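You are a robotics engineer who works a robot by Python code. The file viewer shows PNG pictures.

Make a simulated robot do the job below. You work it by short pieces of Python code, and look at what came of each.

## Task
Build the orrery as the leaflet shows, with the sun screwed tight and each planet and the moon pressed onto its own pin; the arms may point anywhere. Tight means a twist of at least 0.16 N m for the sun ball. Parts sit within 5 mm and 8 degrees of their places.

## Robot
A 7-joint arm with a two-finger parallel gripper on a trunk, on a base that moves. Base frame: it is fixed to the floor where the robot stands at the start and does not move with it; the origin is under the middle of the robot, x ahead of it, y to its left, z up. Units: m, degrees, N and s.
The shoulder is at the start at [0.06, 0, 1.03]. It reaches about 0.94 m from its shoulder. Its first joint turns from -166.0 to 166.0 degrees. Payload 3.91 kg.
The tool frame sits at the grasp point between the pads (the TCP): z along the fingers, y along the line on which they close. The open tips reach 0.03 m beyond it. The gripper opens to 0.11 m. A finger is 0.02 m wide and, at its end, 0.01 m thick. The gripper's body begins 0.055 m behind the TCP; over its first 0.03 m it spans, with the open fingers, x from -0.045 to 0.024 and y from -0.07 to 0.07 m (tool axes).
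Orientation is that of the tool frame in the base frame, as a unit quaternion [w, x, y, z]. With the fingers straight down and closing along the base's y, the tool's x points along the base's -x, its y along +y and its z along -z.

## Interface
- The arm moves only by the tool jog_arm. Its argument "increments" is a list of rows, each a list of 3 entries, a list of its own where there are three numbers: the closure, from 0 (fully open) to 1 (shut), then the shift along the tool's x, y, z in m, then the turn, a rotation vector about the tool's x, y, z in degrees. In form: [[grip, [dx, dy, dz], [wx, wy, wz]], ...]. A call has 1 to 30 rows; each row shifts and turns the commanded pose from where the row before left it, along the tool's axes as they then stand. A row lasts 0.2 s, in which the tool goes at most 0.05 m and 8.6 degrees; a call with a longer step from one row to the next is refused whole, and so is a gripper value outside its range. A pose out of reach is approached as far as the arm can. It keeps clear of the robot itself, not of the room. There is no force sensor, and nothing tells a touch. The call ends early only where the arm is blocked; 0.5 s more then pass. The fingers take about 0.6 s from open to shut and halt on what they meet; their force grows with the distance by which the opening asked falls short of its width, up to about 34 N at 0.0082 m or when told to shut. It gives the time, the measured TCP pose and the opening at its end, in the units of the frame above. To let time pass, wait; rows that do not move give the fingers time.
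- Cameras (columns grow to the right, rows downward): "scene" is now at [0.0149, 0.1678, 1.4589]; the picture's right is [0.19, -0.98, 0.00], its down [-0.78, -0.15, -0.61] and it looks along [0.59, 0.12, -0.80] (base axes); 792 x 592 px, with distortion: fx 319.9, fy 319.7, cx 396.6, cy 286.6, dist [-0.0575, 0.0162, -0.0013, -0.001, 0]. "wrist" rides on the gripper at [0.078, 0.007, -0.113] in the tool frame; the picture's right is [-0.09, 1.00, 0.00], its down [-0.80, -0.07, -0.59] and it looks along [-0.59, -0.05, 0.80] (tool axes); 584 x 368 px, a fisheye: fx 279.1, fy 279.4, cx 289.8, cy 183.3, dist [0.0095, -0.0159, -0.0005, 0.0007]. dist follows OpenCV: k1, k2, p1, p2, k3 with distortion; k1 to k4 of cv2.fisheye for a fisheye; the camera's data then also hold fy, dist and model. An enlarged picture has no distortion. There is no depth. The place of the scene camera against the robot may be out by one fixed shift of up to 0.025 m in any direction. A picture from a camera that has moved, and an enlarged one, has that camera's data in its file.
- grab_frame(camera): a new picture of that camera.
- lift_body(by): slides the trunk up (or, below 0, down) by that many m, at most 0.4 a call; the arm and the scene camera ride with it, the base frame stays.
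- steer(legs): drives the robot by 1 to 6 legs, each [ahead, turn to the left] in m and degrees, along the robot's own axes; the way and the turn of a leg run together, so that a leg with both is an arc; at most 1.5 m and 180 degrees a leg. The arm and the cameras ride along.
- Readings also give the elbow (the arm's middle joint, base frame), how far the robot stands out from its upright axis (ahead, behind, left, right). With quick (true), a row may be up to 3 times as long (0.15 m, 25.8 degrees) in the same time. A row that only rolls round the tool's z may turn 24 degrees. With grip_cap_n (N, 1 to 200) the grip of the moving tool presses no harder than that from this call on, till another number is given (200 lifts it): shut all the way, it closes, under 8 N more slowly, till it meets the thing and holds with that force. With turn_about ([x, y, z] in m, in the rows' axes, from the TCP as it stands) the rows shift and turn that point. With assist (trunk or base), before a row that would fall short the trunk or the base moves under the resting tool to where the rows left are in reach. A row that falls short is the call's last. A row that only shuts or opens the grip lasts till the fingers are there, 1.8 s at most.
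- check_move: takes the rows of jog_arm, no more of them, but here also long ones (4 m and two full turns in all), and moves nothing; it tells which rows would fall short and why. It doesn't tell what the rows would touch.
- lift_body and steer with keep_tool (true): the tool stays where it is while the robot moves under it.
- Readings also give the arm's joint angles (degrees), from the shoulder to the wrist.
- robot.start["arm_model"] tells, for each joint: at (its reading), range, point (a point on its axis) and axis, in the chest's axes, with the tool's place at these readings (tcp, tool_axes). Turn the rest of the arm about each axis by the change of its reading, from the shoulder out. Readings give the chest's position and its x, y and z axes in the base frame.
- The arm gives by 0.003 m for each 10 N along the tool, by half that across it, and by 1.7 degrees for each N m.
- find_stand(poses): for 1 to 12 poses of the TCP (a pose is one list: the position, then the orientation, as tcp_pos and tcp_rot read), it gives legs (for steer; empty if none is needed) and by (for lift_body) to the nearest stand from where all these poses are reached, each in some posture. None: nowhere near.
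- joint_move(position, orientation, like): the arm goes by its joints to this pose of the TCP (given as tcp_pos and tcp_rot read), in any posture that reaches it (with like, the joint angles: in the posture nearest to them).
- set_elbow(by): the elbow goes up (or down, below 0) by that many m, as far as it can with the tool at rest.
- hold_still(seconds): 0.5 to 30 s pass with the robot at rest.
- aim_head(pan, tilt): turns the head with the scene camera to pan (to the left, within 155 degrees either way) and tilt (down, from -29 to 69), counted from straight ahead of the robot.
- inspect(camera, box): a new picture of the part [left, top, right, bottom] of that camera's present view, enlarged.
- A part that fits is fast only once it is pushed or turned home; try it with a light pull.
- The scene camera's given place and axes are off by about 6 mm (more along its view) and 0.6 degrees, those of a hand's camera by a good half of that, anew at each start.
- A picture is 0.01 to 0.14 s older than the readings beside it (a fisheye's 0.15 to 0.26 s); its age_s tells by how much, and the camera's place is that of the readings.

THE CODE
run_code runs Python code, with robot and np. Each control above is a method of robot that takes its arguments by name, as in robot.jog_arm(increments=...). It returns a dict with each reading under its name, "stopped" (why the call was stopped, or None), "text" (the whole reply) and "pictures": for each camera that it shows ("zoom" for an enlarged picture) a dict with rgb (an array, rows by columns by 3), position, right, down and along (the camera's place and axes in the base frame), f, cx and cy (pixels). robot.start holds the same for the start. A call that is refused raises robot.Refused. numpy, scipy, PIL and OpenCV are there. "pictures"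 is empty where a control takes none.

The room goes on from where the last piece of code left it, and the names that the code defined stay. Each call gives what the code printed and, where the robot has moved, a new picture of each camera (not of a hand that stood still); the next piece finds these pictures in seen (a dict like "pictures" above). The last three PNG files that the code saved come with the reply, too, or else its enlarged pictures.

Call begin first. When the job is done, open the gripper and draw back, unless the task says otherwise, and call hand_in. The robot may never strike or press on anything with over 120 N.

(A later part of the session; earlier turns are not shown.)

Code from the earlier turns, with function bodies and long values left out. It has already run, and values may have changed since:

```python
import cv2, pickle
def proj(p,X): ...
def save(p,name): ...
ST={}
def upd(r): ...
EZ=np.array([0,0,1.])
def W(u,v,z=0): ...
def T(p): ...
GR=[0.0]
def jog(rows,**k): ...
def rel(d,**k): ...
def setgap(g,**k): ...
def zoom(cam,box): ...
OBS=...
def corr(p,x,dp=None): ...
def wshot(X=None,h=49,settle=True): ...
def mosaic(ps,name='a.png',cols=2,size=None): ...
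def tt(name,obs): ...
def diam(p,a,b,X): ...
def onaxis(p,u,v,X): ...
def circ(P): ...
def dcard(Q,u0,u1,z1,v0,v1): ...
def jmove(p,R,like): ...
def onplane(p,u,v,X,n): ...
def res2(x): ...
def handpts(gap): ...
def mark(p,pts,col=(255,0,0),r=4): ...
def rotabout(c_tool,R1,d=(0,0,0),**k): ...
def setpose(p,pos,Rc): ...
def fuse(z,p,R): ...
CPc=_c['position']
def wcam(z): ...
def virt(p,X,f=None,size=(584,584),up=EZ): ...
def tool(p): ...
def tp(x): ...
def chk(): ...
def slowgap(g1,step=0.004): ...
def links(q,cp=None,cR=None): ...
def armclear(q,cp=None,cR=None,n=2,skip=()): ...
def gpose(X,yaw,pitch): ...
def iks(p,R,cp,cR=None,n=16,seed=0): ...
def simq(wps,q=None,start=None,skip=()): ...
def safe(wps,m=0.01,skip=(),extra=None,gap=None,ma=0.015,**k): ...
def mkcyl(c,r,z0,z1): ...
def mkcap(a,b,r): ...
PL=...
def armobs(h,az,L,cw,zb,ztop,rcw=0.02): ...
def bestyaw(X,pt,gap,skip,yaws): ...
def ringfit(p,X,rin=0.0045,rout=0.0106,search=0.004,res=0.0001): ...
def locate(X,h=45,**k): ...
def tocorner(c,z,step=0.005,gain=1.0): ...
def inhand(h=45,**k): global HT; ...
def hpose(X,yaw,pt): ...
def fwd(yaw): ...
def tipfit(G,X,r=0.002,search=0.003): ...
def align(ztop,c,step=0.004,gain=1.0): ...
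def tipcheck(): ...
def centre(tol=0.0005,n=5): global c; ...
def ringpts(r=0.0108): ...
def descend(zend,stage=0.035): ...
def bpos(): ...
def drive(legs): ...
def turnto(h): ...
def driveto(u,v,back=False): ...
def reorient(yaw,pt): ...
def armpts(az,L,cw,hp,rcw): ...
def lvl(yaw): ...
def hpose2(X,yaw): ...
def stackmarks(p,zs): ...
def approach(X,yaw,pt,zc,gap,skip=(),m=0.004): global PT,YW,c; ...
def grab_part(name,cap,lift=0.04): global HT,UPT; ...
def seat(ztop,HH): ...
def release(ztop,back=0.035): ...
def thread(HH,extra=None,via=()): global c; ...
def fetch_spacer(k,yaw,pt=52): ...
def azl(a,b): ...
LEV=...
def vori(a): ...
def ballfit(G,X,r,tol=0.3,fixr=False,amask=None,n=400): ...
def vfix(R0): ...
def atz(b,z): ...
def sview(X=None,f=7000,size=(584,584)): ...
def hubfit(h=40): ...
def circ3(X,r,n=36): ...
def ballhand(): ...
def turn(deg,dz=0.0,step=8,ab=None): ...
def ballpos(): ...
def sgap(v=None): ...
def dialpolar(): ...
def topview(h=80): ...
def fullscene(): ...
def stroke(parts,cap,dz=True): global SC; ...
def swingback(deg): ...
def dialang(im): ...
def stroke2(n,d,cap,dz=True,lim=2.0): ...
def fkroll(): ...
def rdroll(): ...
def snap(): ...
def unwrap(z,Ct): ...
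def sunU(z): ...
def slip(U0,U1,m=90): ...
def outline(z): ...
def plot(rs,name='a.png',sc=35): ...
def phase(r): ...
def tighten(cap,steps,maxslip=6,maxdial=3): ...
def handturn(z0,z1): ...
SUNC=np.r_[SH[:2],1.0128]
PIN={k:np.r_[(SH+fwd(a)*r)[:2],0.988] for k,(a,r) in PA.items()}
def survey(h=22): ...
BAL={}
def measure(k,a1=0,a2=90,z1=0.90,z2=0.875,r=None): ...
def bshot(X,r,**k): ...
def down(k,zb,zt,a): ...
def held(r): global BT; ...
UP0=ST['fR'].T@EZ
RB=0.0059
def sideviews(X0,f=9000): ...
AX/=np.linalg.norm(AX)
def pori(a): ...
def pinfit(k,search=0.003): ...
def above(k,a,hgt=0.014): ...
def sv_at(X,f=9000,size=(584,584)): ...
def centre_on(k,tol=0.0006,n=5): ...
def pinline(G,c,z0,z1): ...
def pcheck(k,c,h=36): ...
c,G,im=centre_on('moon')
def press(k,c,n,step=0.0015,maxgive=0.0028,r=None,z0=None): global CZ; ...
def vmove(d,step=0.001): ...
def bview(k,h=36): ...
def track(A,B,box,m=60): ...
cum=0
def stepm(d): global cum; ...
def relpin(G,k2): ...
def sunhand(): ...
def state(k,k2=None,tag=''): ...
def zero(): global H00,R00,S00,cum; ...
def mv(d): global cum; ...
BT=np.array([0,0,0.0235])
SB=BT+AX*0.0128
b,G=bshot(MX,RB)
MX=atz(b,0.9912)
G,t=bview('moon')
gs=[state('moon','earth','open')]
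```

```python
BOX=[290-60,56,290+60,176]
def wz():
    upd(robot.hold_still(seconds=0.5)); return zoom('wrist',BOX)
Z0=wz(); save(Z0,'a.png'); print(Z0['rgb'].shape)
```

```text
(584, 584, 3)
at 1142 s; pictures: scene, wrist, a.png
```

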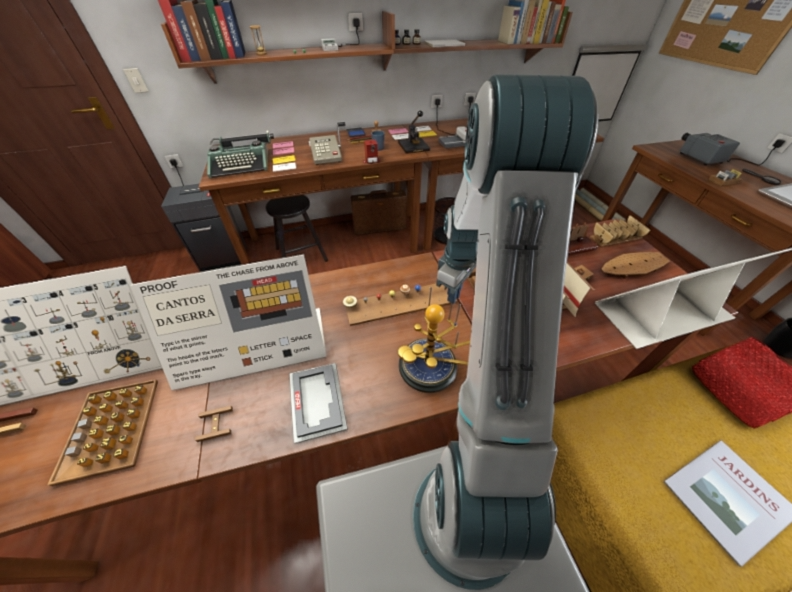

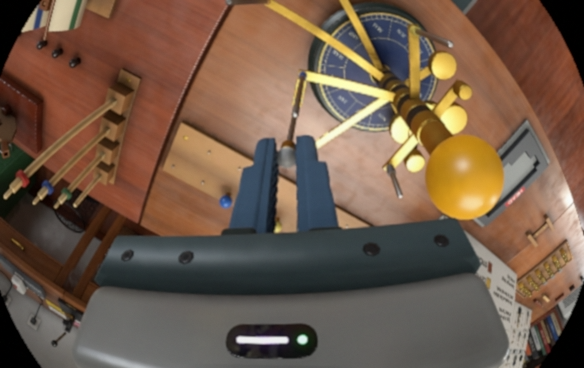

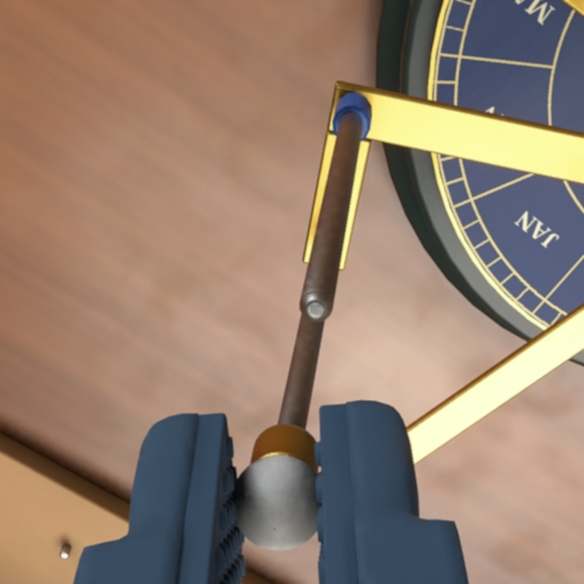

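```python
CY=[]
def cyc(d):
    mv(d); Z=wz(); a=track(Z0,Z,(328,80,372,122),45); b=track(Z0,Z,(302,294,330,320),40); m_=track(Z0,Z,(255,426,310,470),10); wcam(Z)
    CY.append((cum,a,b,Z)); print('cmd %5.1f'%cum,'read',((T(tp(BT))-H00)*1000).round(1),'collar',a.round(1),'top',b.round(1),'socket',m_.round(1))
cyc(0.002); cyc(0.0015)
for i in range(11): cyc(0.0008)
print('down')
for i in range(12): cyc(-0.0008)
```

```text
cmd  -3.6 read [ 1.9 -1.9 -2.5] collar [-3.3  0.2] top [ 1.2 -0. ] socket [0. 0.]
cmd  -2.1 read [ 2.7 -0.9 -0.5] collar [-9.9  0.4] top [ 0.4 -0.2] socket [-0.4  0.1]
cmd  -1.3 read [ 1.8 -0.5 -0.1] collar [-12.3   1.6] top [ 1.4 -0.4] socket [-0.5  0.3]
cmd  -0.5 read [ 1.7 -0.5 -0.2] collar [-12.4   1.7] top [ 1.4 -0.4] socket [-0.6  0.3]
cmd   0.3 read [2.2 0.2 0.3] collar [-17.7   1.2] top [ 0.3 -0.8] socket [-0.7  0.3]
cmd   1.1 read [0.8 0.3 1.2] collar [-21.5   2.3] top [ 0.5 -1.2] socket [-1.3  0.1]
cmd   1.9 read [1.3 0.8 2.3] collar [-24.2   1.9] top [ 0.4 -1.1] socket [-1.5  0.1]
cmd   2.7 read [1.1 0.2 1.9] collar [-24.6   2.9] top [ 1.6 -1.3] socket [-1.4  0.1]
cmd   3.5 read [-0.   1.1  2.5] collar [-29.    2.9] top [ 1.3 -1.4] socket [-1.8  0.2]
cmd   4.3 read [ 1.4 -0.5  5.1] collar [-19.1  -3.6] top [  4.7 -12.9] socket [-1.8  0. ]
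cmd   5.1 read [ 0.4 -0.5  5.6] collar [-21.1  -3.6] top [  4.9 -14.5] socket [-1.9  0.1]
cmd   5.9 read [2.1 0.3 7.3] collar [-21.3  -5.3] top [  5.  -17.7] socket [-2.   0.1]
cmd   6.7 read [1.3 0.2 7.4] collar [-21.1  -6.7] top [  5.2 -20.7] socket [-2.   0.1]
down
cmd   5.9 read [0.2 0.3 7.3] collar [-21.4  -5.1] top [  4.9 -16.7] socket [-2.   0.1]
cmd   5.1 read [0.5 0.  5.9] collar [-21.8  -3.3] top [  4.2 -13. ] socket [-2.   0.1]
cmd   4.3 read [0.5 0.  6. ] collar [-21.5  -3.5] top [  4.6 -13.7] socket [-2.   0.1]
cmd   3.5 read [0.4 0.3 4.5] collar [-21.8  -1.8] top [ 4.2 -9.7] socket [-2.   0.1]
cmd   2.7 read [ 0.2 -0.5  2.8] collar [-22.1  -0.3] top [ 3.8 -6. ] socket [-2.  0.]
cmd   1.9 read [1.5 1.4 2.4] collar [-24.6   2.3] top [ 1.1 -1. ] socket [-2.   0.1]
cmd   1.1 read [1.5 1.4 2.4] collar [-24.7   2.2] top [ 1. -1.] socket [-2.   0.1]
cmd   0.3 read [0.8 0.2 1.4] collar [-21.6   2. ] top [ 0.6 -0.7] socket [-2.1  0.1]
cmd  -0.5 read [ 1.4 -0.8  0.3] collar [-18.4   1.6] top [ 0.2 -0.4] socket [-2.   0.1]
cmd  -1.3 read [ 1.6 -0.9 -0.1] collar [-16.8   1.8] top [ 0.6 -0.6] socket [-1.8  0.2]
cmd  -2.1 read [ 1.2 -0.8 -0.6] collar [-11.    1.4] top [ 0.9 -0.2] socket [-1.1  0.3]
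cmd  -2.9 read [ 1.2 -0.9 -0.6] collar [-10.5   0.8] top [0.9 0. ] socket [-1.1  0.2]
at 1165 s; pictures: scene, wrist, 3021_zoom.png, 3024_zoom.png, 3027_zoom.png
```

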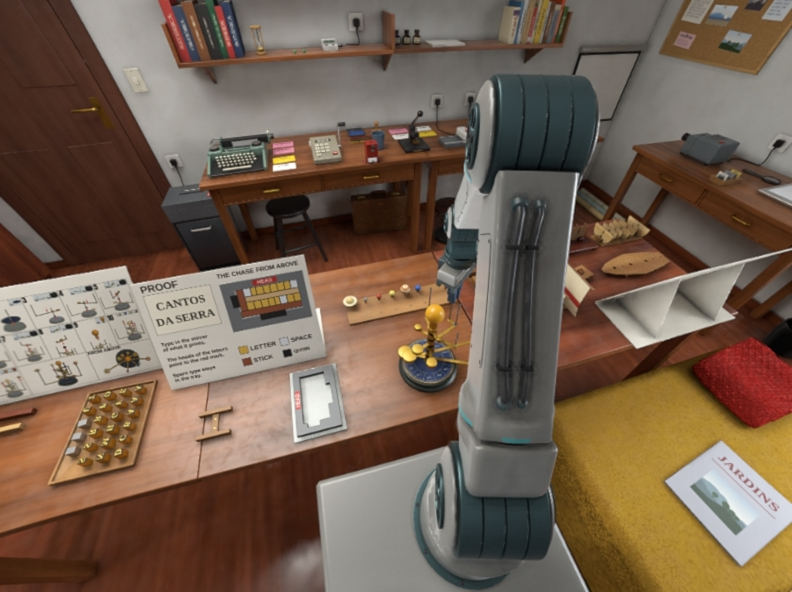

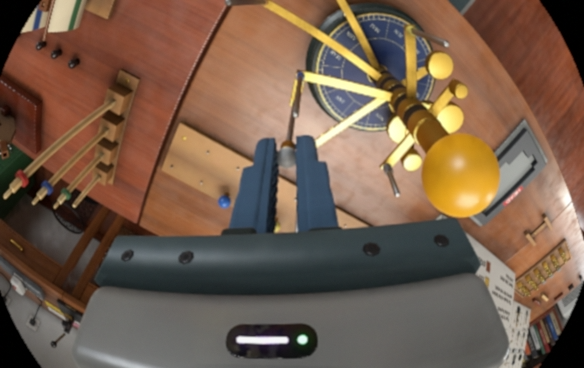

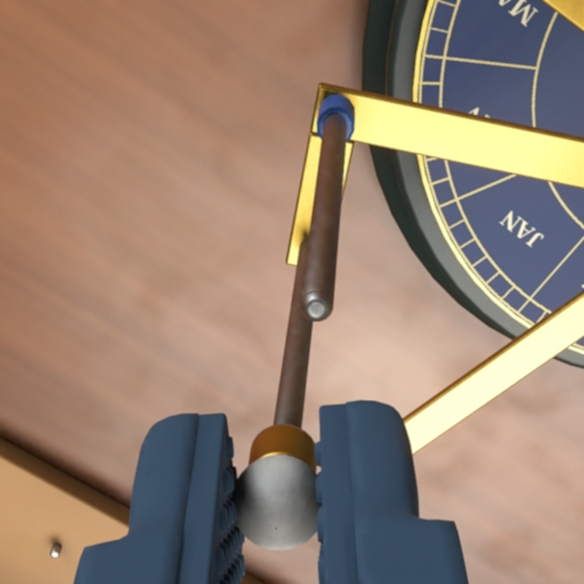

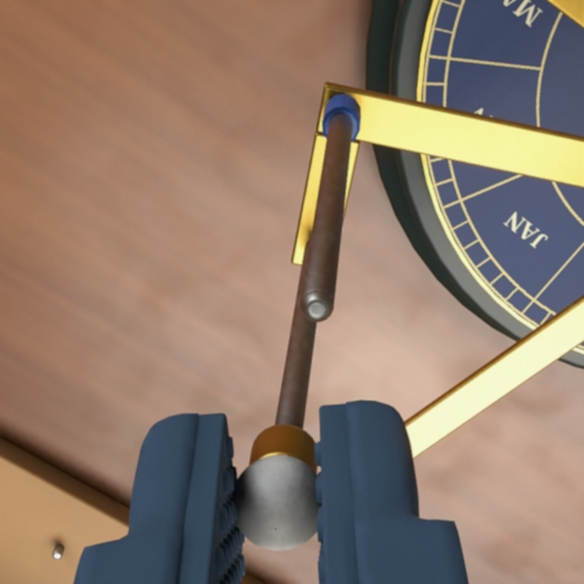

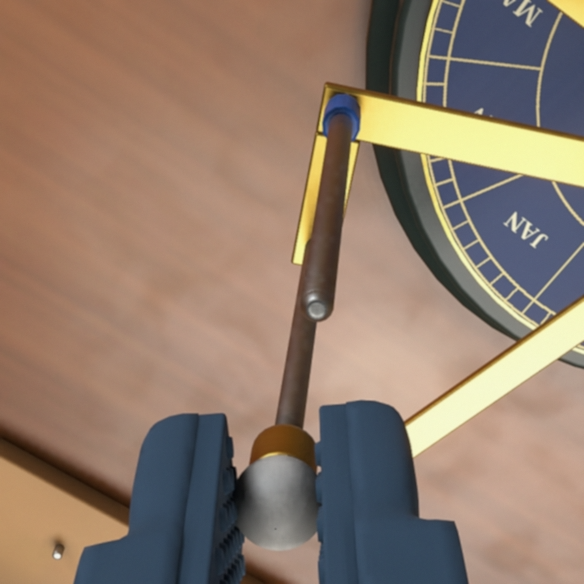

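```python
cyc(0.003); cyc(0.0015); cyc(0.0011); cyc(-0.002)
slowgap(0.021,0.003); Z=wz(); print('open: top',track(Z0,Z,(302,294,330,320),40).round(1),'socket',track(Z0,Z,(262,422,306,462),14).round(1))
mosaic([CY[-2][3],CY[-1][3],Z],cols=3,size=(500,500))
```

```text
cmd   0.1 read [ 0.7 -0.3  0. ] collar [-18.3   2.7] top [ 1.7 -0.7] socket [-1.   0.4]
cmd   1.6 read [ 1.  -0.   1.6] collar [-22.9   2.5] top [ 1.9 -0.8] socket [-1.4  0.2]
cmd   2.7 read [1.3 0.6 2.6] collar [-25.8   2.7] top [ 1.3 -1.2] socket [-1.5  0.2]
cmd   0.7 read [ 1.4 -0.2  1.3] collar [-20.9   2.6] top [ 0.5 -0.8] socket [-1.6  0.3]
gap 0.021
open: top [5.1 0.3] socket [0.7 2. ]
at 1171 s; pictures: scene, wrist, a.png
```

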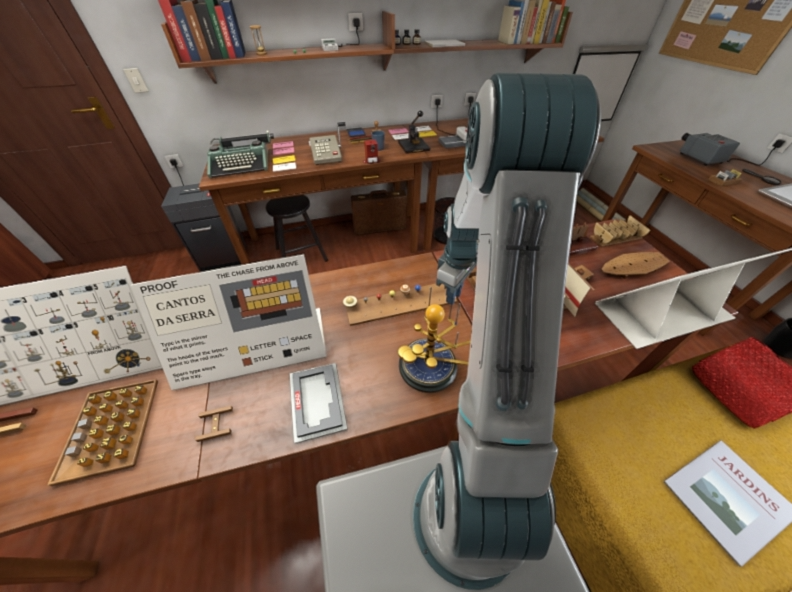

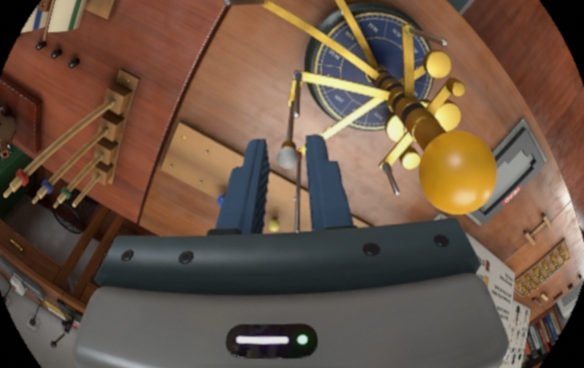

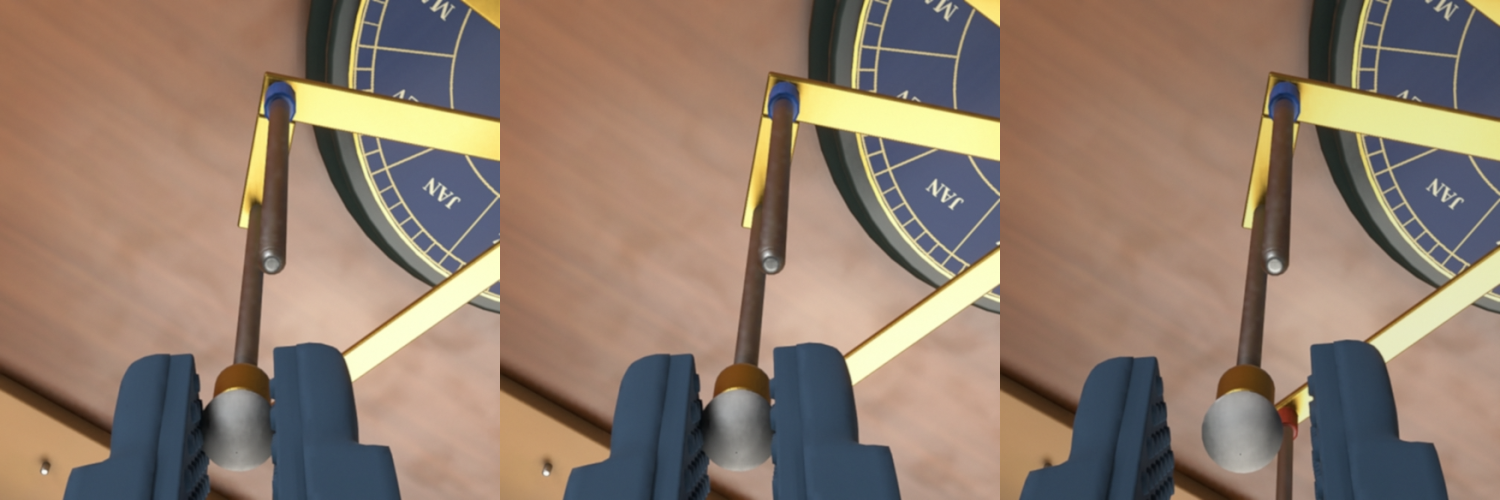

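```python
rel([0,0,0.05],step=0.008); wshot()
def pick(k,zb=None,zt=0.0235,a=90,cap=15,extra=0.012):
    global BT,UP0,RB,PK
    setgap(2*PL[k][3]+extra,grip_cap_n=200)
    safe([(np.r_[ST['p'][:2],1.10],None)],m=0.003,step=0.02) if ST['p'][2]<1.09 else None
    ims=measure(k,z1=0.90+PL[k][3],z2=0.87+PL[k][3]); RB=BAL[k][1]; zb=BAL[k][0][2] if zb is None else zb
    X,b,G=down(k,zb,zt,a); BT=ST['fR'].T@(X-ST['fp']); UP0=ST['fR'].T@EZ; PK=k
    if np.linalg.norm(BT-[0,0,zt])>0.003: raise RuntimeError('not centred')
    return ims+[G]
def take(k,cap=15):
    slowgap(2*RB+0.004); setgap(0.0,grip_cap_n=cap); t,b2,G2=held(RB)
    if ST['gap']<2*RB-0.0045: raise RuntimeError('odd gap')
    rel([0,0,0.012],step=0.002); rel([0,0,0.04],step=0.01); OBS.pop(k); t,b4,G4=held(RB); return [G2,G4]
ims=pick('earth'); mosaic(ims,cols=3,size=(500,500))
```

```text
at [0.18   0.1163 1.064 ] err mm [0.8 1.  0.3] deg 0.28 q [ 16.6  23.5  -1.8 112.1  -1.2  42.3 -56. ] gap 0.021
gap 0.032
clear [(0.0488, 'fing', 'moon'), (0.0511, 'fing', 'sun')] (0.208, 'fore', 'sun')
at [0.1793 0.116  1.1022] err mm [-0.7 -0.5  2.2] deg 0.11 q [ 16.7  20.2  -1.7 110.1  -1.2  47.7 -56.1] gap 0.032
   arm [(0.225, 'fore', 'sun')]
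clear [(0.0511, 'cam', 'aMars'), (0.0522, 'fing', 'jup')] (0.137, 'fore', 'aMars')
at [0.3868 0.1301 0.9069] err mm [-1.4  0.5 -2.9] deg 0.40 q [  8.7  64.4  -6.1  62.3   6.8  53.8 -16.1] gap 0.032
   arm [(0.135, 'fore', 'aMars')]
clear [(0.0349, 'fing', 'earth'), (0.0364, 'fing', 'jup')] (0.117, 'fore', 'aMars')
at [0.398  0.1288 0.8811] err mm [ 0.1 -0.4  1.3] deg 0.50 q [  1.1  71.  -23.1  56.9  26.3  56.6  65.8] gap 0.032
   arm [(0.118, 'fore', 'aMars')]
earth [0.3977 0.1297 0.8082] [0.33, 0.33] [0.0098 0.0098] 177 171
clear [(0.0227, 'fing', 'jup'), (0.0259, 'fing', 'board')] (0.094, 'fore', 'aMars')
at [0.3992 0.1288 0.847 ] err mm [1.6 0.4 0.5] deg 0.43 q [  1.6  74.3 -22.3  55.8  26.7  53.8  65.1] gap 0.032
   arm [(0.093, 'fore', 'aMars')]
clear [(0.0114, 'fing', 'board'), (0.0207, 'fing', 'table')] (0.084, 'fore', 'aMars')
at [0.3989 0.1308 0.8312] err mm [-0.7  1.5 -0.7] deg 0.26 q [  2.1  76.3 -21.9  54.1  26.9  53.8  65.2] gap 0.032
   arm [(0.082, 'fore', 'aMars')]
in tool [ 0.66 -0.31 23.31] by size [ 1.09 -0.26 22.59] tilt [0.12 0.08]
at 1185 s; pictures: scene, wrist, a.png
```

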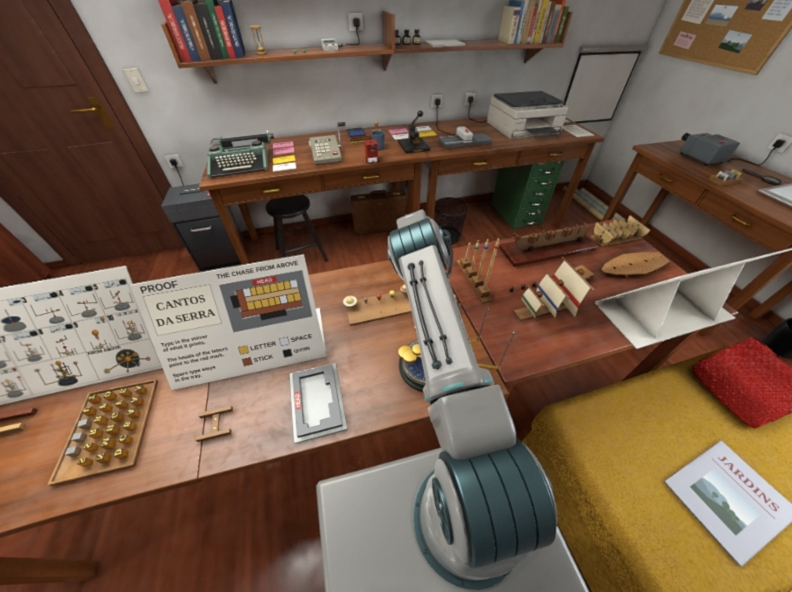

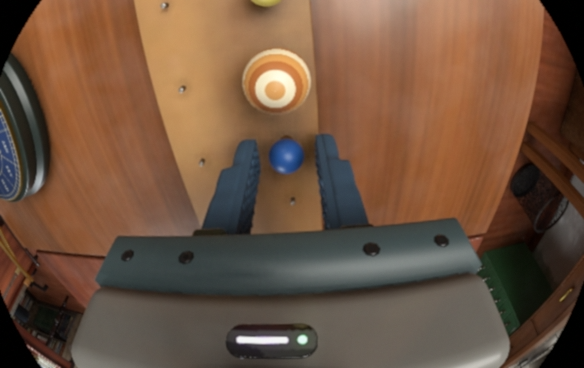

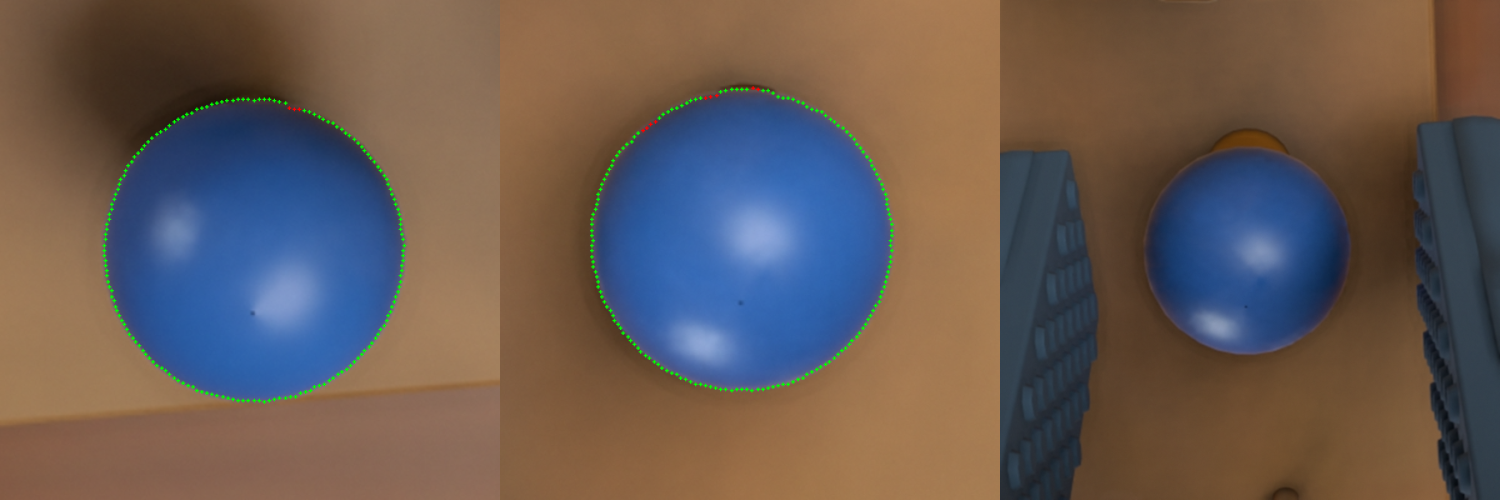

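```python
gs=take('earth')
def lifted(k):
    u,v=PL[k][:2]; safe([(W(u-0.005,v,1.10),vori(90)),(W(0.27,0.24,1.20),vori(90))],step=0.035); return sideviews(BT+[0,0,0.006],7000)
sv=lifted('earth'); mosaic([ims[2],gs[1]]+sv)
```

```text
gap 0.0237
gap 0.0179
held [ 1.22  0.09 21.9 ] gap 0.0178 119
at [0.3985 0.1289 0.8445] err mm [ 0.  -1.8  1.6] deg 0.00 q [  1.8  74.7 -22.   55.3  26.7  54.2  65.2] gap 0.0178
at [0.3971 0.1289 0.8834] err mm [-1.4 -0.4 -1.1] deg 0.00 q [  1.4  70.6 -22.6  57.2  25.9  56.5  65.2] gap 0.0178
held [ 0.47 -0.03 23.2 ] gap 0.0178 143
clear [(0.0466, 'fing', 'jup'), (0.0749, 'fing', 'board')] (0.131, 'fore', 'aMars')
at [0.271  0.2385 1.1993] err mm [ 1.4 -1.2 -0.7] deg 0.14 q [-19.   26.9 -31.   85.9  14.4  71.2  75.5] gap 0.0178
   arm [(0.321, 'upper', 'sun')]
jm at [0.0799 0.3914 1.4503] [-29.9  -1.6  -9.6  78.8  -0.1 102.7 109.7] elbow [-0.2349  0.2762  1.544 ]
at [0.0793 0.3899 1.4505] err mm [-0.1 -1.2  0.1] deg 0.50 q [-29.9  -1.4  -9.3  78.5  -0.6 103.1  20.2] gap 0.0178
at 1200 s; pictures: scene, wrist, a.png
```

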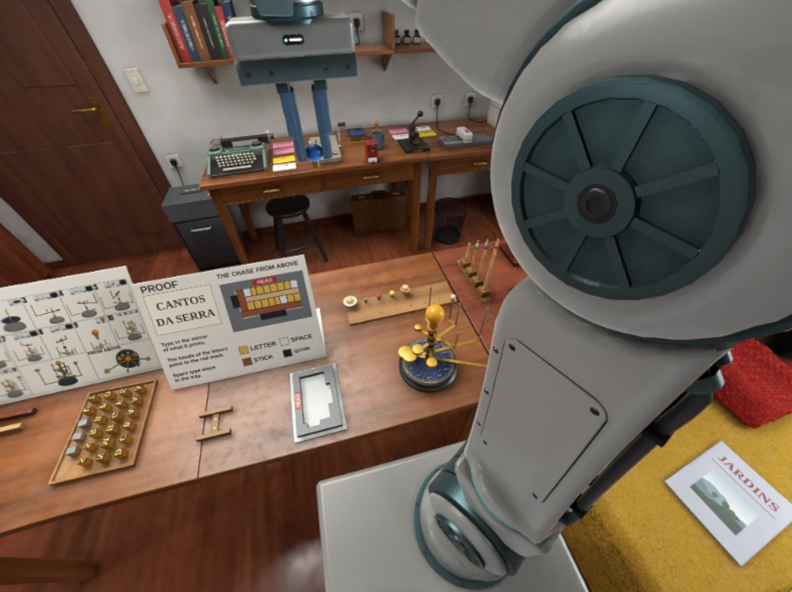

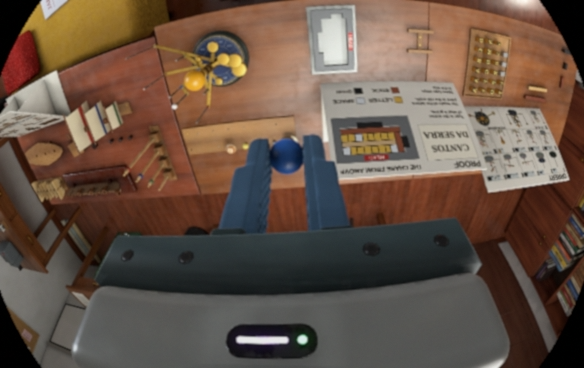

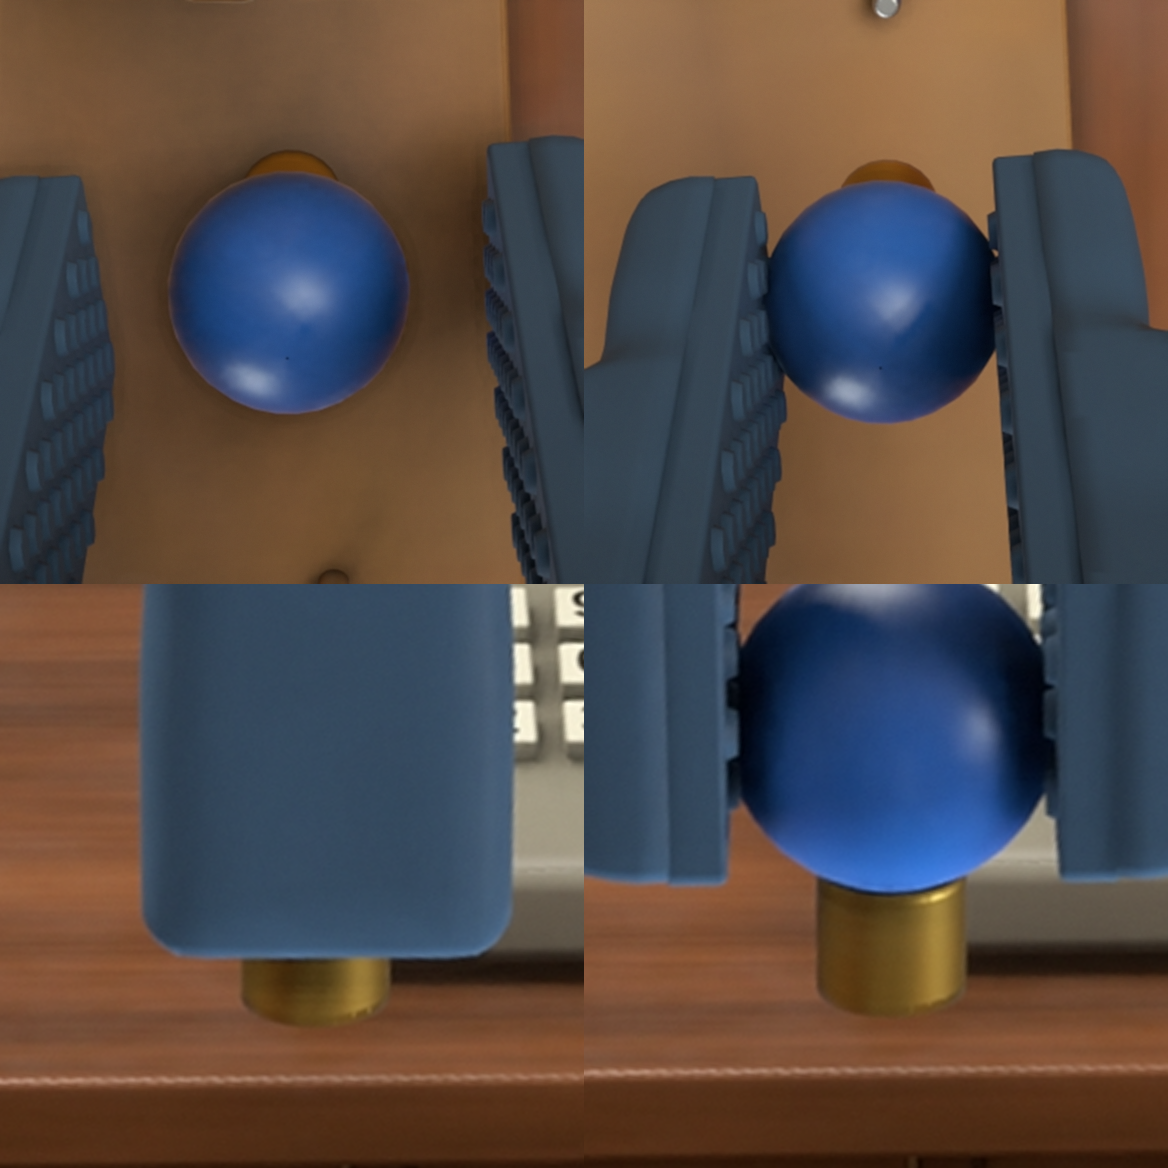

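```python
def setheld(bt,sb):
    global BT,SB,AX
    BT=np.array(bt)/1000; SB=np.array(sb)/1000; AX=(SB-BT)/np.linalg.norm(SB-BT)
def hover(k,a,hgt=0.016):
    global c
    c,G,im=above(k,a,hgt); PIN[k]=c; c,G,im=centre_on(k,0.0007,3); PIN[k]=c
    wshot(); rel(np.r_[(c-tp(SB))[:2]*0.5,0.9905-tp(SB)[2]],step=0.003); e,G1=pcheck(k,c)
    if np.linalg.norm(e)>0.0006: rel(e*0.7); e,G1=pcheck(k,c)
    return [G,im,mark(G1,np.vstack([circ3(tp(SB),0.0044,24),c]),r=1)]
setheld([0.6,0,23.1],[0.65,0.1,40.4])
gs=hover('earth',-22); mosaic(gs+[sv_at(c,7000)],size=(520,520))
```

```text
jm at [0.1554 0.1077 1.17  ] [ 17.3  13.3  -4.  107.4   0.9  58.9 -44.2] elbow [-0.1439  0.2301  1.5203]
clear [(0.0223, 'fing', 'moon'), (0.0239, 'fing', 'aEarth')] (0.174, 'fore', 'sun')
at [0.157  0.1063 1.0453] err mm [ 0.9 -1.1 -0.1] deg 0.12 q [ 19.8  24.1  -1.1 115.2   0.5  40.3 -43.7] gap 0.0178
   arm [(0.175, 'fore', 'sun')]
pin [0.1556 0.1051 0.989 ] [1.07 1.07] socket [0.1562 0.1057 1.0052] off mm [ -0.5913  -0.5103 -16.1813]
pin [0.1556 0.1051 0.989 ] [1.07 1.07] socket [0.1562 0.1057 1.0052] off mm [ -0.6036  -0.5347 -16.18  ]
at [0.1569 0.1074 1.045 ] err mm [-0.2  1.7 -0.4] deg 0.00 q [ 19.8  24.   -1.1 115.4   0.5  40.2 -43.7] gap 0.0178
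pin [0.1564 0.1055 0.989 ] [1.06 1.06] socket [0.1561 0.1063 1.0051] off mm [  0.2651  -0.7971 -16.0853]
at [0.1563 0.1049 1.0455] err mm [-0.2 -1.9  0.4] deg 0.00 q [ 19.9  24.   -1.2 115.3   0.5  40.3 -43.9] gap 0.0178
pin [0.1563 0.1057 0.989 ] [1.07 1.07] socket [0.1556 0.1055 1.0055] off mm [  0.7017   0.221  -16.48  ]
at [0.1576 0.1056 1.0448] err mm [ 0.7  0.7 -0.7] deg 0.00 q [ 19.9  24.1  -1.2 115.1   0.5  40.3 -43.8] gap 0.0178
at [0.1569 0.1072 1.0308] err mm [-0.8  1.5  0.5] deg 0.26 q [ 19.9  25.6  -1.1 115.7   0.6  38.3 -43.9] gap 0.0178
socket [0.1563 0.107  0.991 ] pin sideways -0.10 mm (width 3.7) fore/aft by reading -0.36 gap 0.0178
at 1210 s; pictures: scene, wrist, a.png
```

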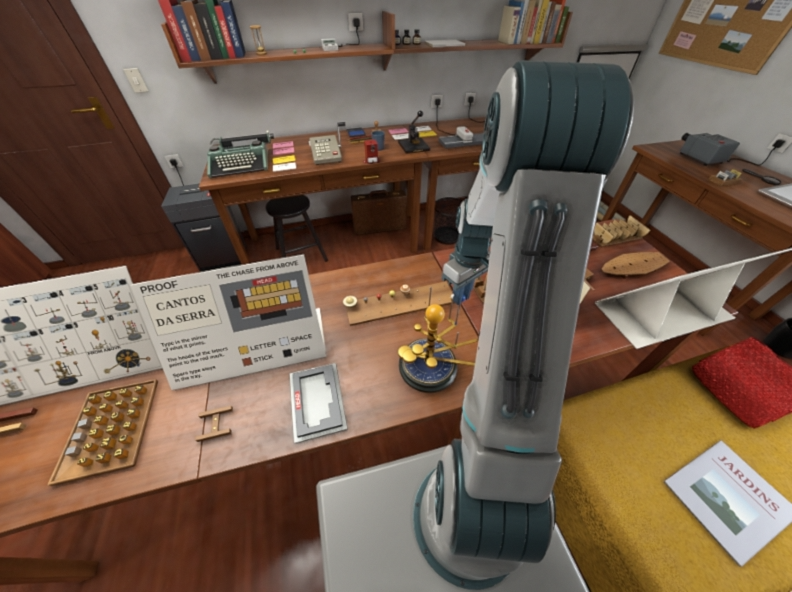

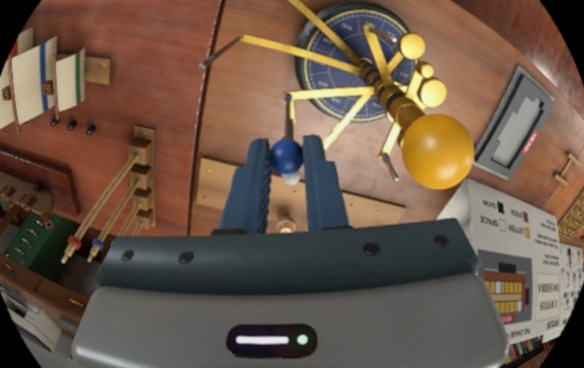

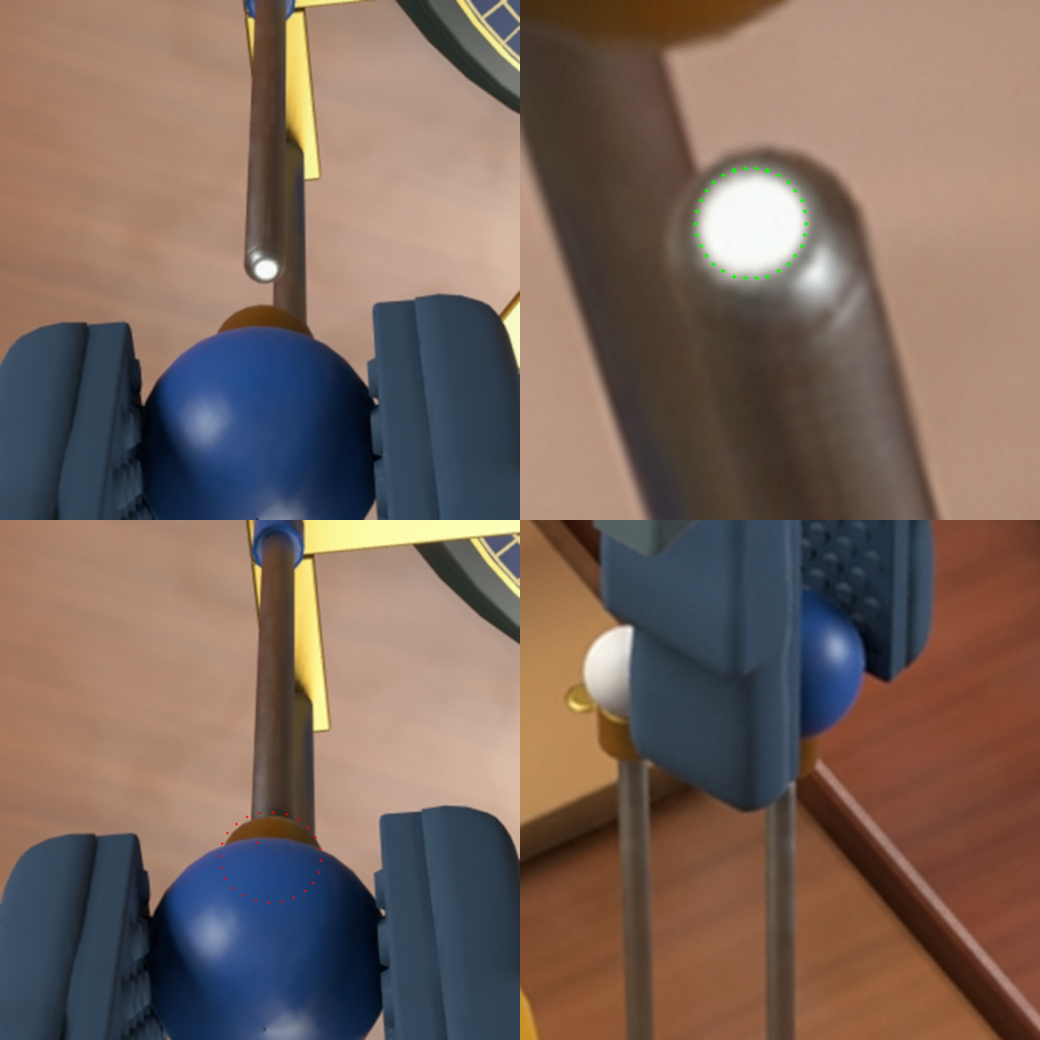

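```python
ZC=dict(sat=LEV[1],jup=LEV[3],mars=LEV[5],earth=LEV[7],venus=LEV[9],merc=LEV[11])
def cycinit(k):
    global BOX,Z0,TB,SBX,H00,cum,CY
    w=wshot(); Xc=np.r_[PIN[k][:2],ZC[k]+0.006]; a=proj(w,Xc); b=proj(w,tp(BT)); top=int(max(0,a[1]-18)); h=int(np.clip((b[1]+14-top)/2,36,80)); cx=int((a[0]+b[0])/2)
    BOX=[cx-h,top,cx+h,top+2*h]; Z0=wz(); q=wcam(Z0); u,v=proj(q,Xc); s_=584/(2*h)*0.0055/np.linalg.norm(Xc-q['position'])*280
    TB=tuple(int(x) for x in (u-s_,max(0,v-s_),u+s_,v+s_*0.8)); H00=T(tp(SB)); cum=0; CY=[]; print('mm per px at collar %.3f'%(5.5/s_),'start',H00)
    global KM; KM=5.5/s_
def cyc(d):
    mv(d); Z=wz(); a=track(Z0,Z,TB,70)*KM; wcam(Z); b=ballfit(wcam(Z),tp(BT),RB); dd=ST['fR'].T@b['d']; pj=(CPc+dd*(BT[2]-CPc[2])/dd[2]-BT)*1000
    rd=(T(tp(SB))-H00)*1000; CY.append((cum,a,Z,rd)); print('cmd %5.1f'%cum,'z %.4f'%tp(SB)[2],'read',rd.round(1),'give %.1f'%(rd[2]-cum),'collar mm',a.round(2),'ball',pj[:2].round(2)); return a,rd
cycinit('earth')
for d in (-0.003,-0.003,-0.003,-0.0015,-0.0015,-0.0015,-0.0015):
    a,rd=cyc(d)
    if rd[2]-cum>2.8: break
im0=Z0['rgb'].copy(); cv2.rectangle(im0,TB[:2],TB[2:],(0,255,0),1); mosaic([im0,CY[-1][2]])
```

```text
mm per px at collar 0.139 start [0.1564 0.107  0.991 ]
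cmd  -3.0 z 0.9875 read [ 0.8 -0.7 -3.4] give -0.4 collar mm [0.06 0.77] ball [0.4  0.04]
cmd  -6.0 z 0.9850 read [-0.7 -0.6 -6. ] give 0.0 collar mm [-0.24  1.7 ] ball [0.42 0.03]
cmd  -9.0 z 0.9823 read [-0.8 -0.3 -8.6] give 0.4 collar mm [-0.3   2.43] ball [0.41 0.03]
cmd -10.5 z 0.9807 read [  0.1  -0.1 -10.2] give 0.3 collar mm [-0.28  2.94] ball [0.42 0.02]
cmd -12.0 z 0.9790 read [  0.2  -1.  -12. ] give 0.0 collar mm [-0.31  3.29] ball [0.4  0.03]
cmd -13.5 z 0.9787 read [  0.1  -1.2 -12.2] give 1.3 collar mm [-0.27  3.59] ball [0.41 0.03]
cmd -15.0 z 0.9774 read [  0.4  -1.9 -13.6] give 1.4 collar mm [0.75 3.44] ball [0.42 0.02]
at 1220 s; pictures: scene, wrist, a.png
```

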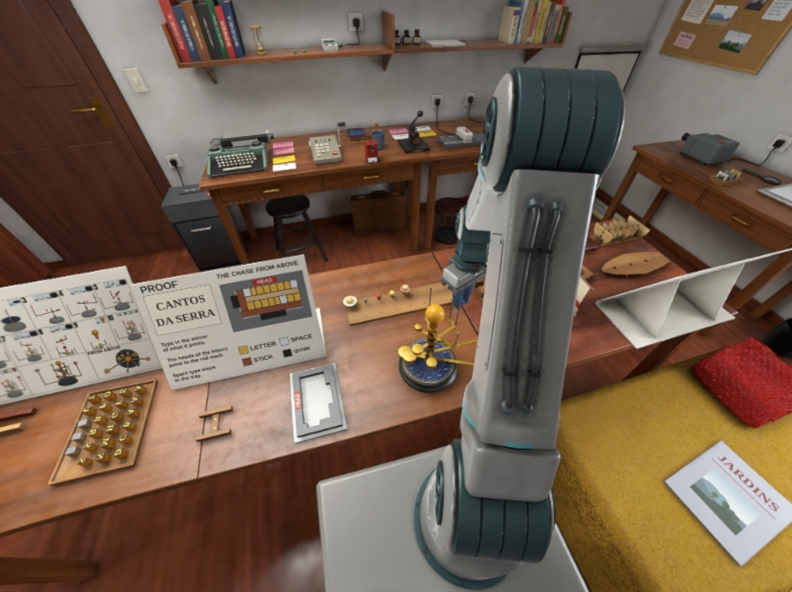

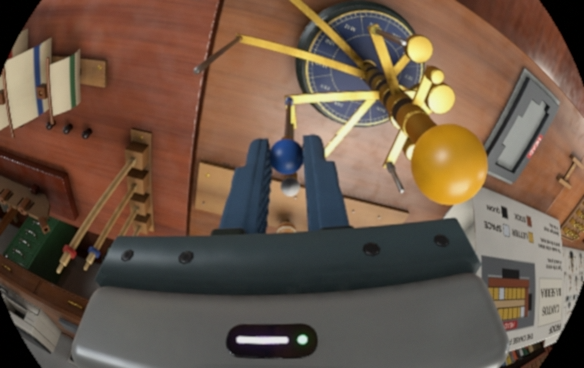

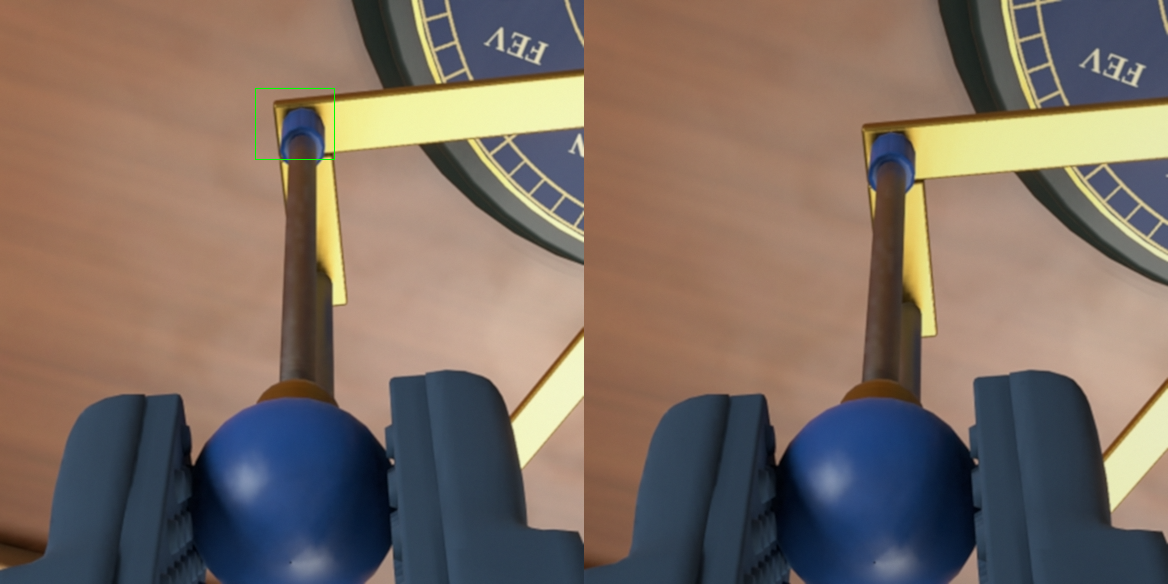

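```python
for d in (-0.0018,0.0025,0.0013,0.001,0.001): cyc(d)
```

```text
cmd -16.8 z 0.9768 read [  0.4  -2.9 -14.2] give 2.6 collar mm [1.84 3.55] ball [0.37 0.01]
cmd -14.3 z 0.9777 read [ -0.2  -2.2 -13.2] give 1.1 collar mm [1.19 3.85] ball [0.39 0.02]
cmd -13.0 z 0.9777 read [ -0.2  -1.8 -13.3] give -0.3 collar mm [0.96 3.58] ball [0.4  0.03]
cmd -12.0 z 0.9781 read [ -0.1  -1.8 -12.9] give -0.9 collar mm [0.58 3.56] ball [0.37 0.03]
cmd -11.0 z 0.9788 read [ -0.6  -0.2 -12.2] give -1.2 collar mm [-0.32  3.57] ball [0.41 0.04]
at 1225 s; pictures: scene, wrist, 3179_zoom.png, 3182_zoom.png, 3185_zoom.png
```

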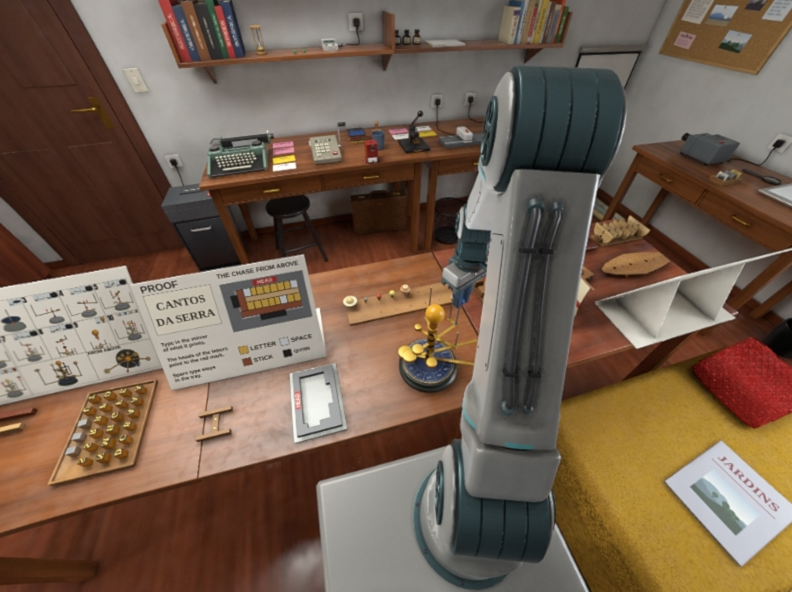

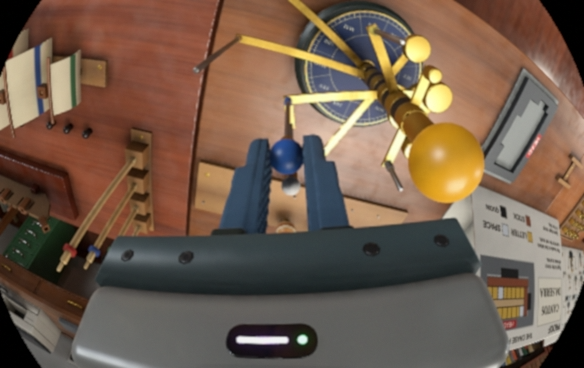

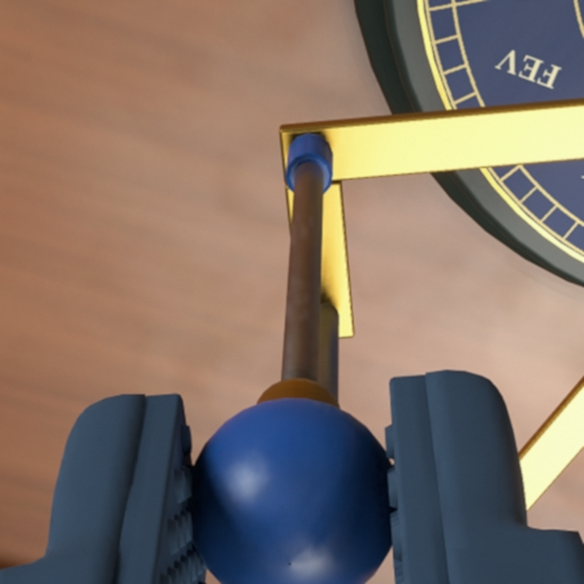

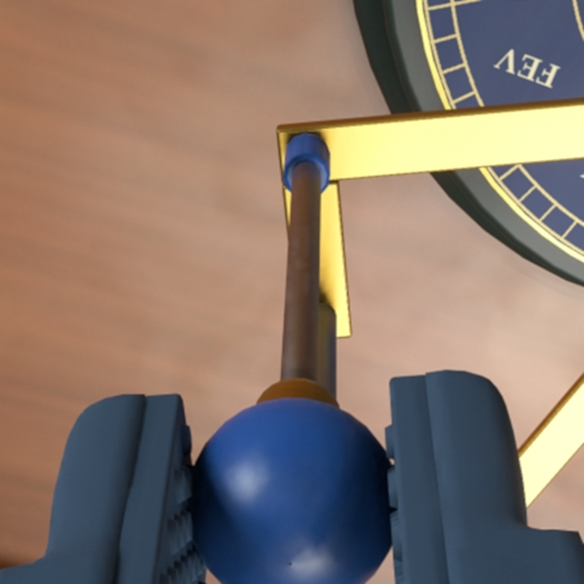

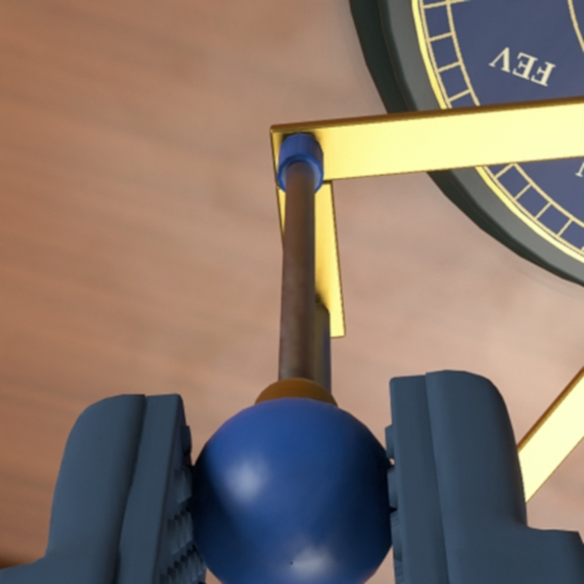

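```python
for i in range(3):
    a,rd=cyc(0.0008)
    if a[0]<-0.85 or a[1]<3.1: break
```

```text
cmd -10.2 z 0.9799 read [ -0.5  -0.4 -11.1] give -0.9 collar mm [-1.07  3.57] ball [0.44 0.05]
at 1226 s; pictures: scene, wrist, 3189_zoom.png
```

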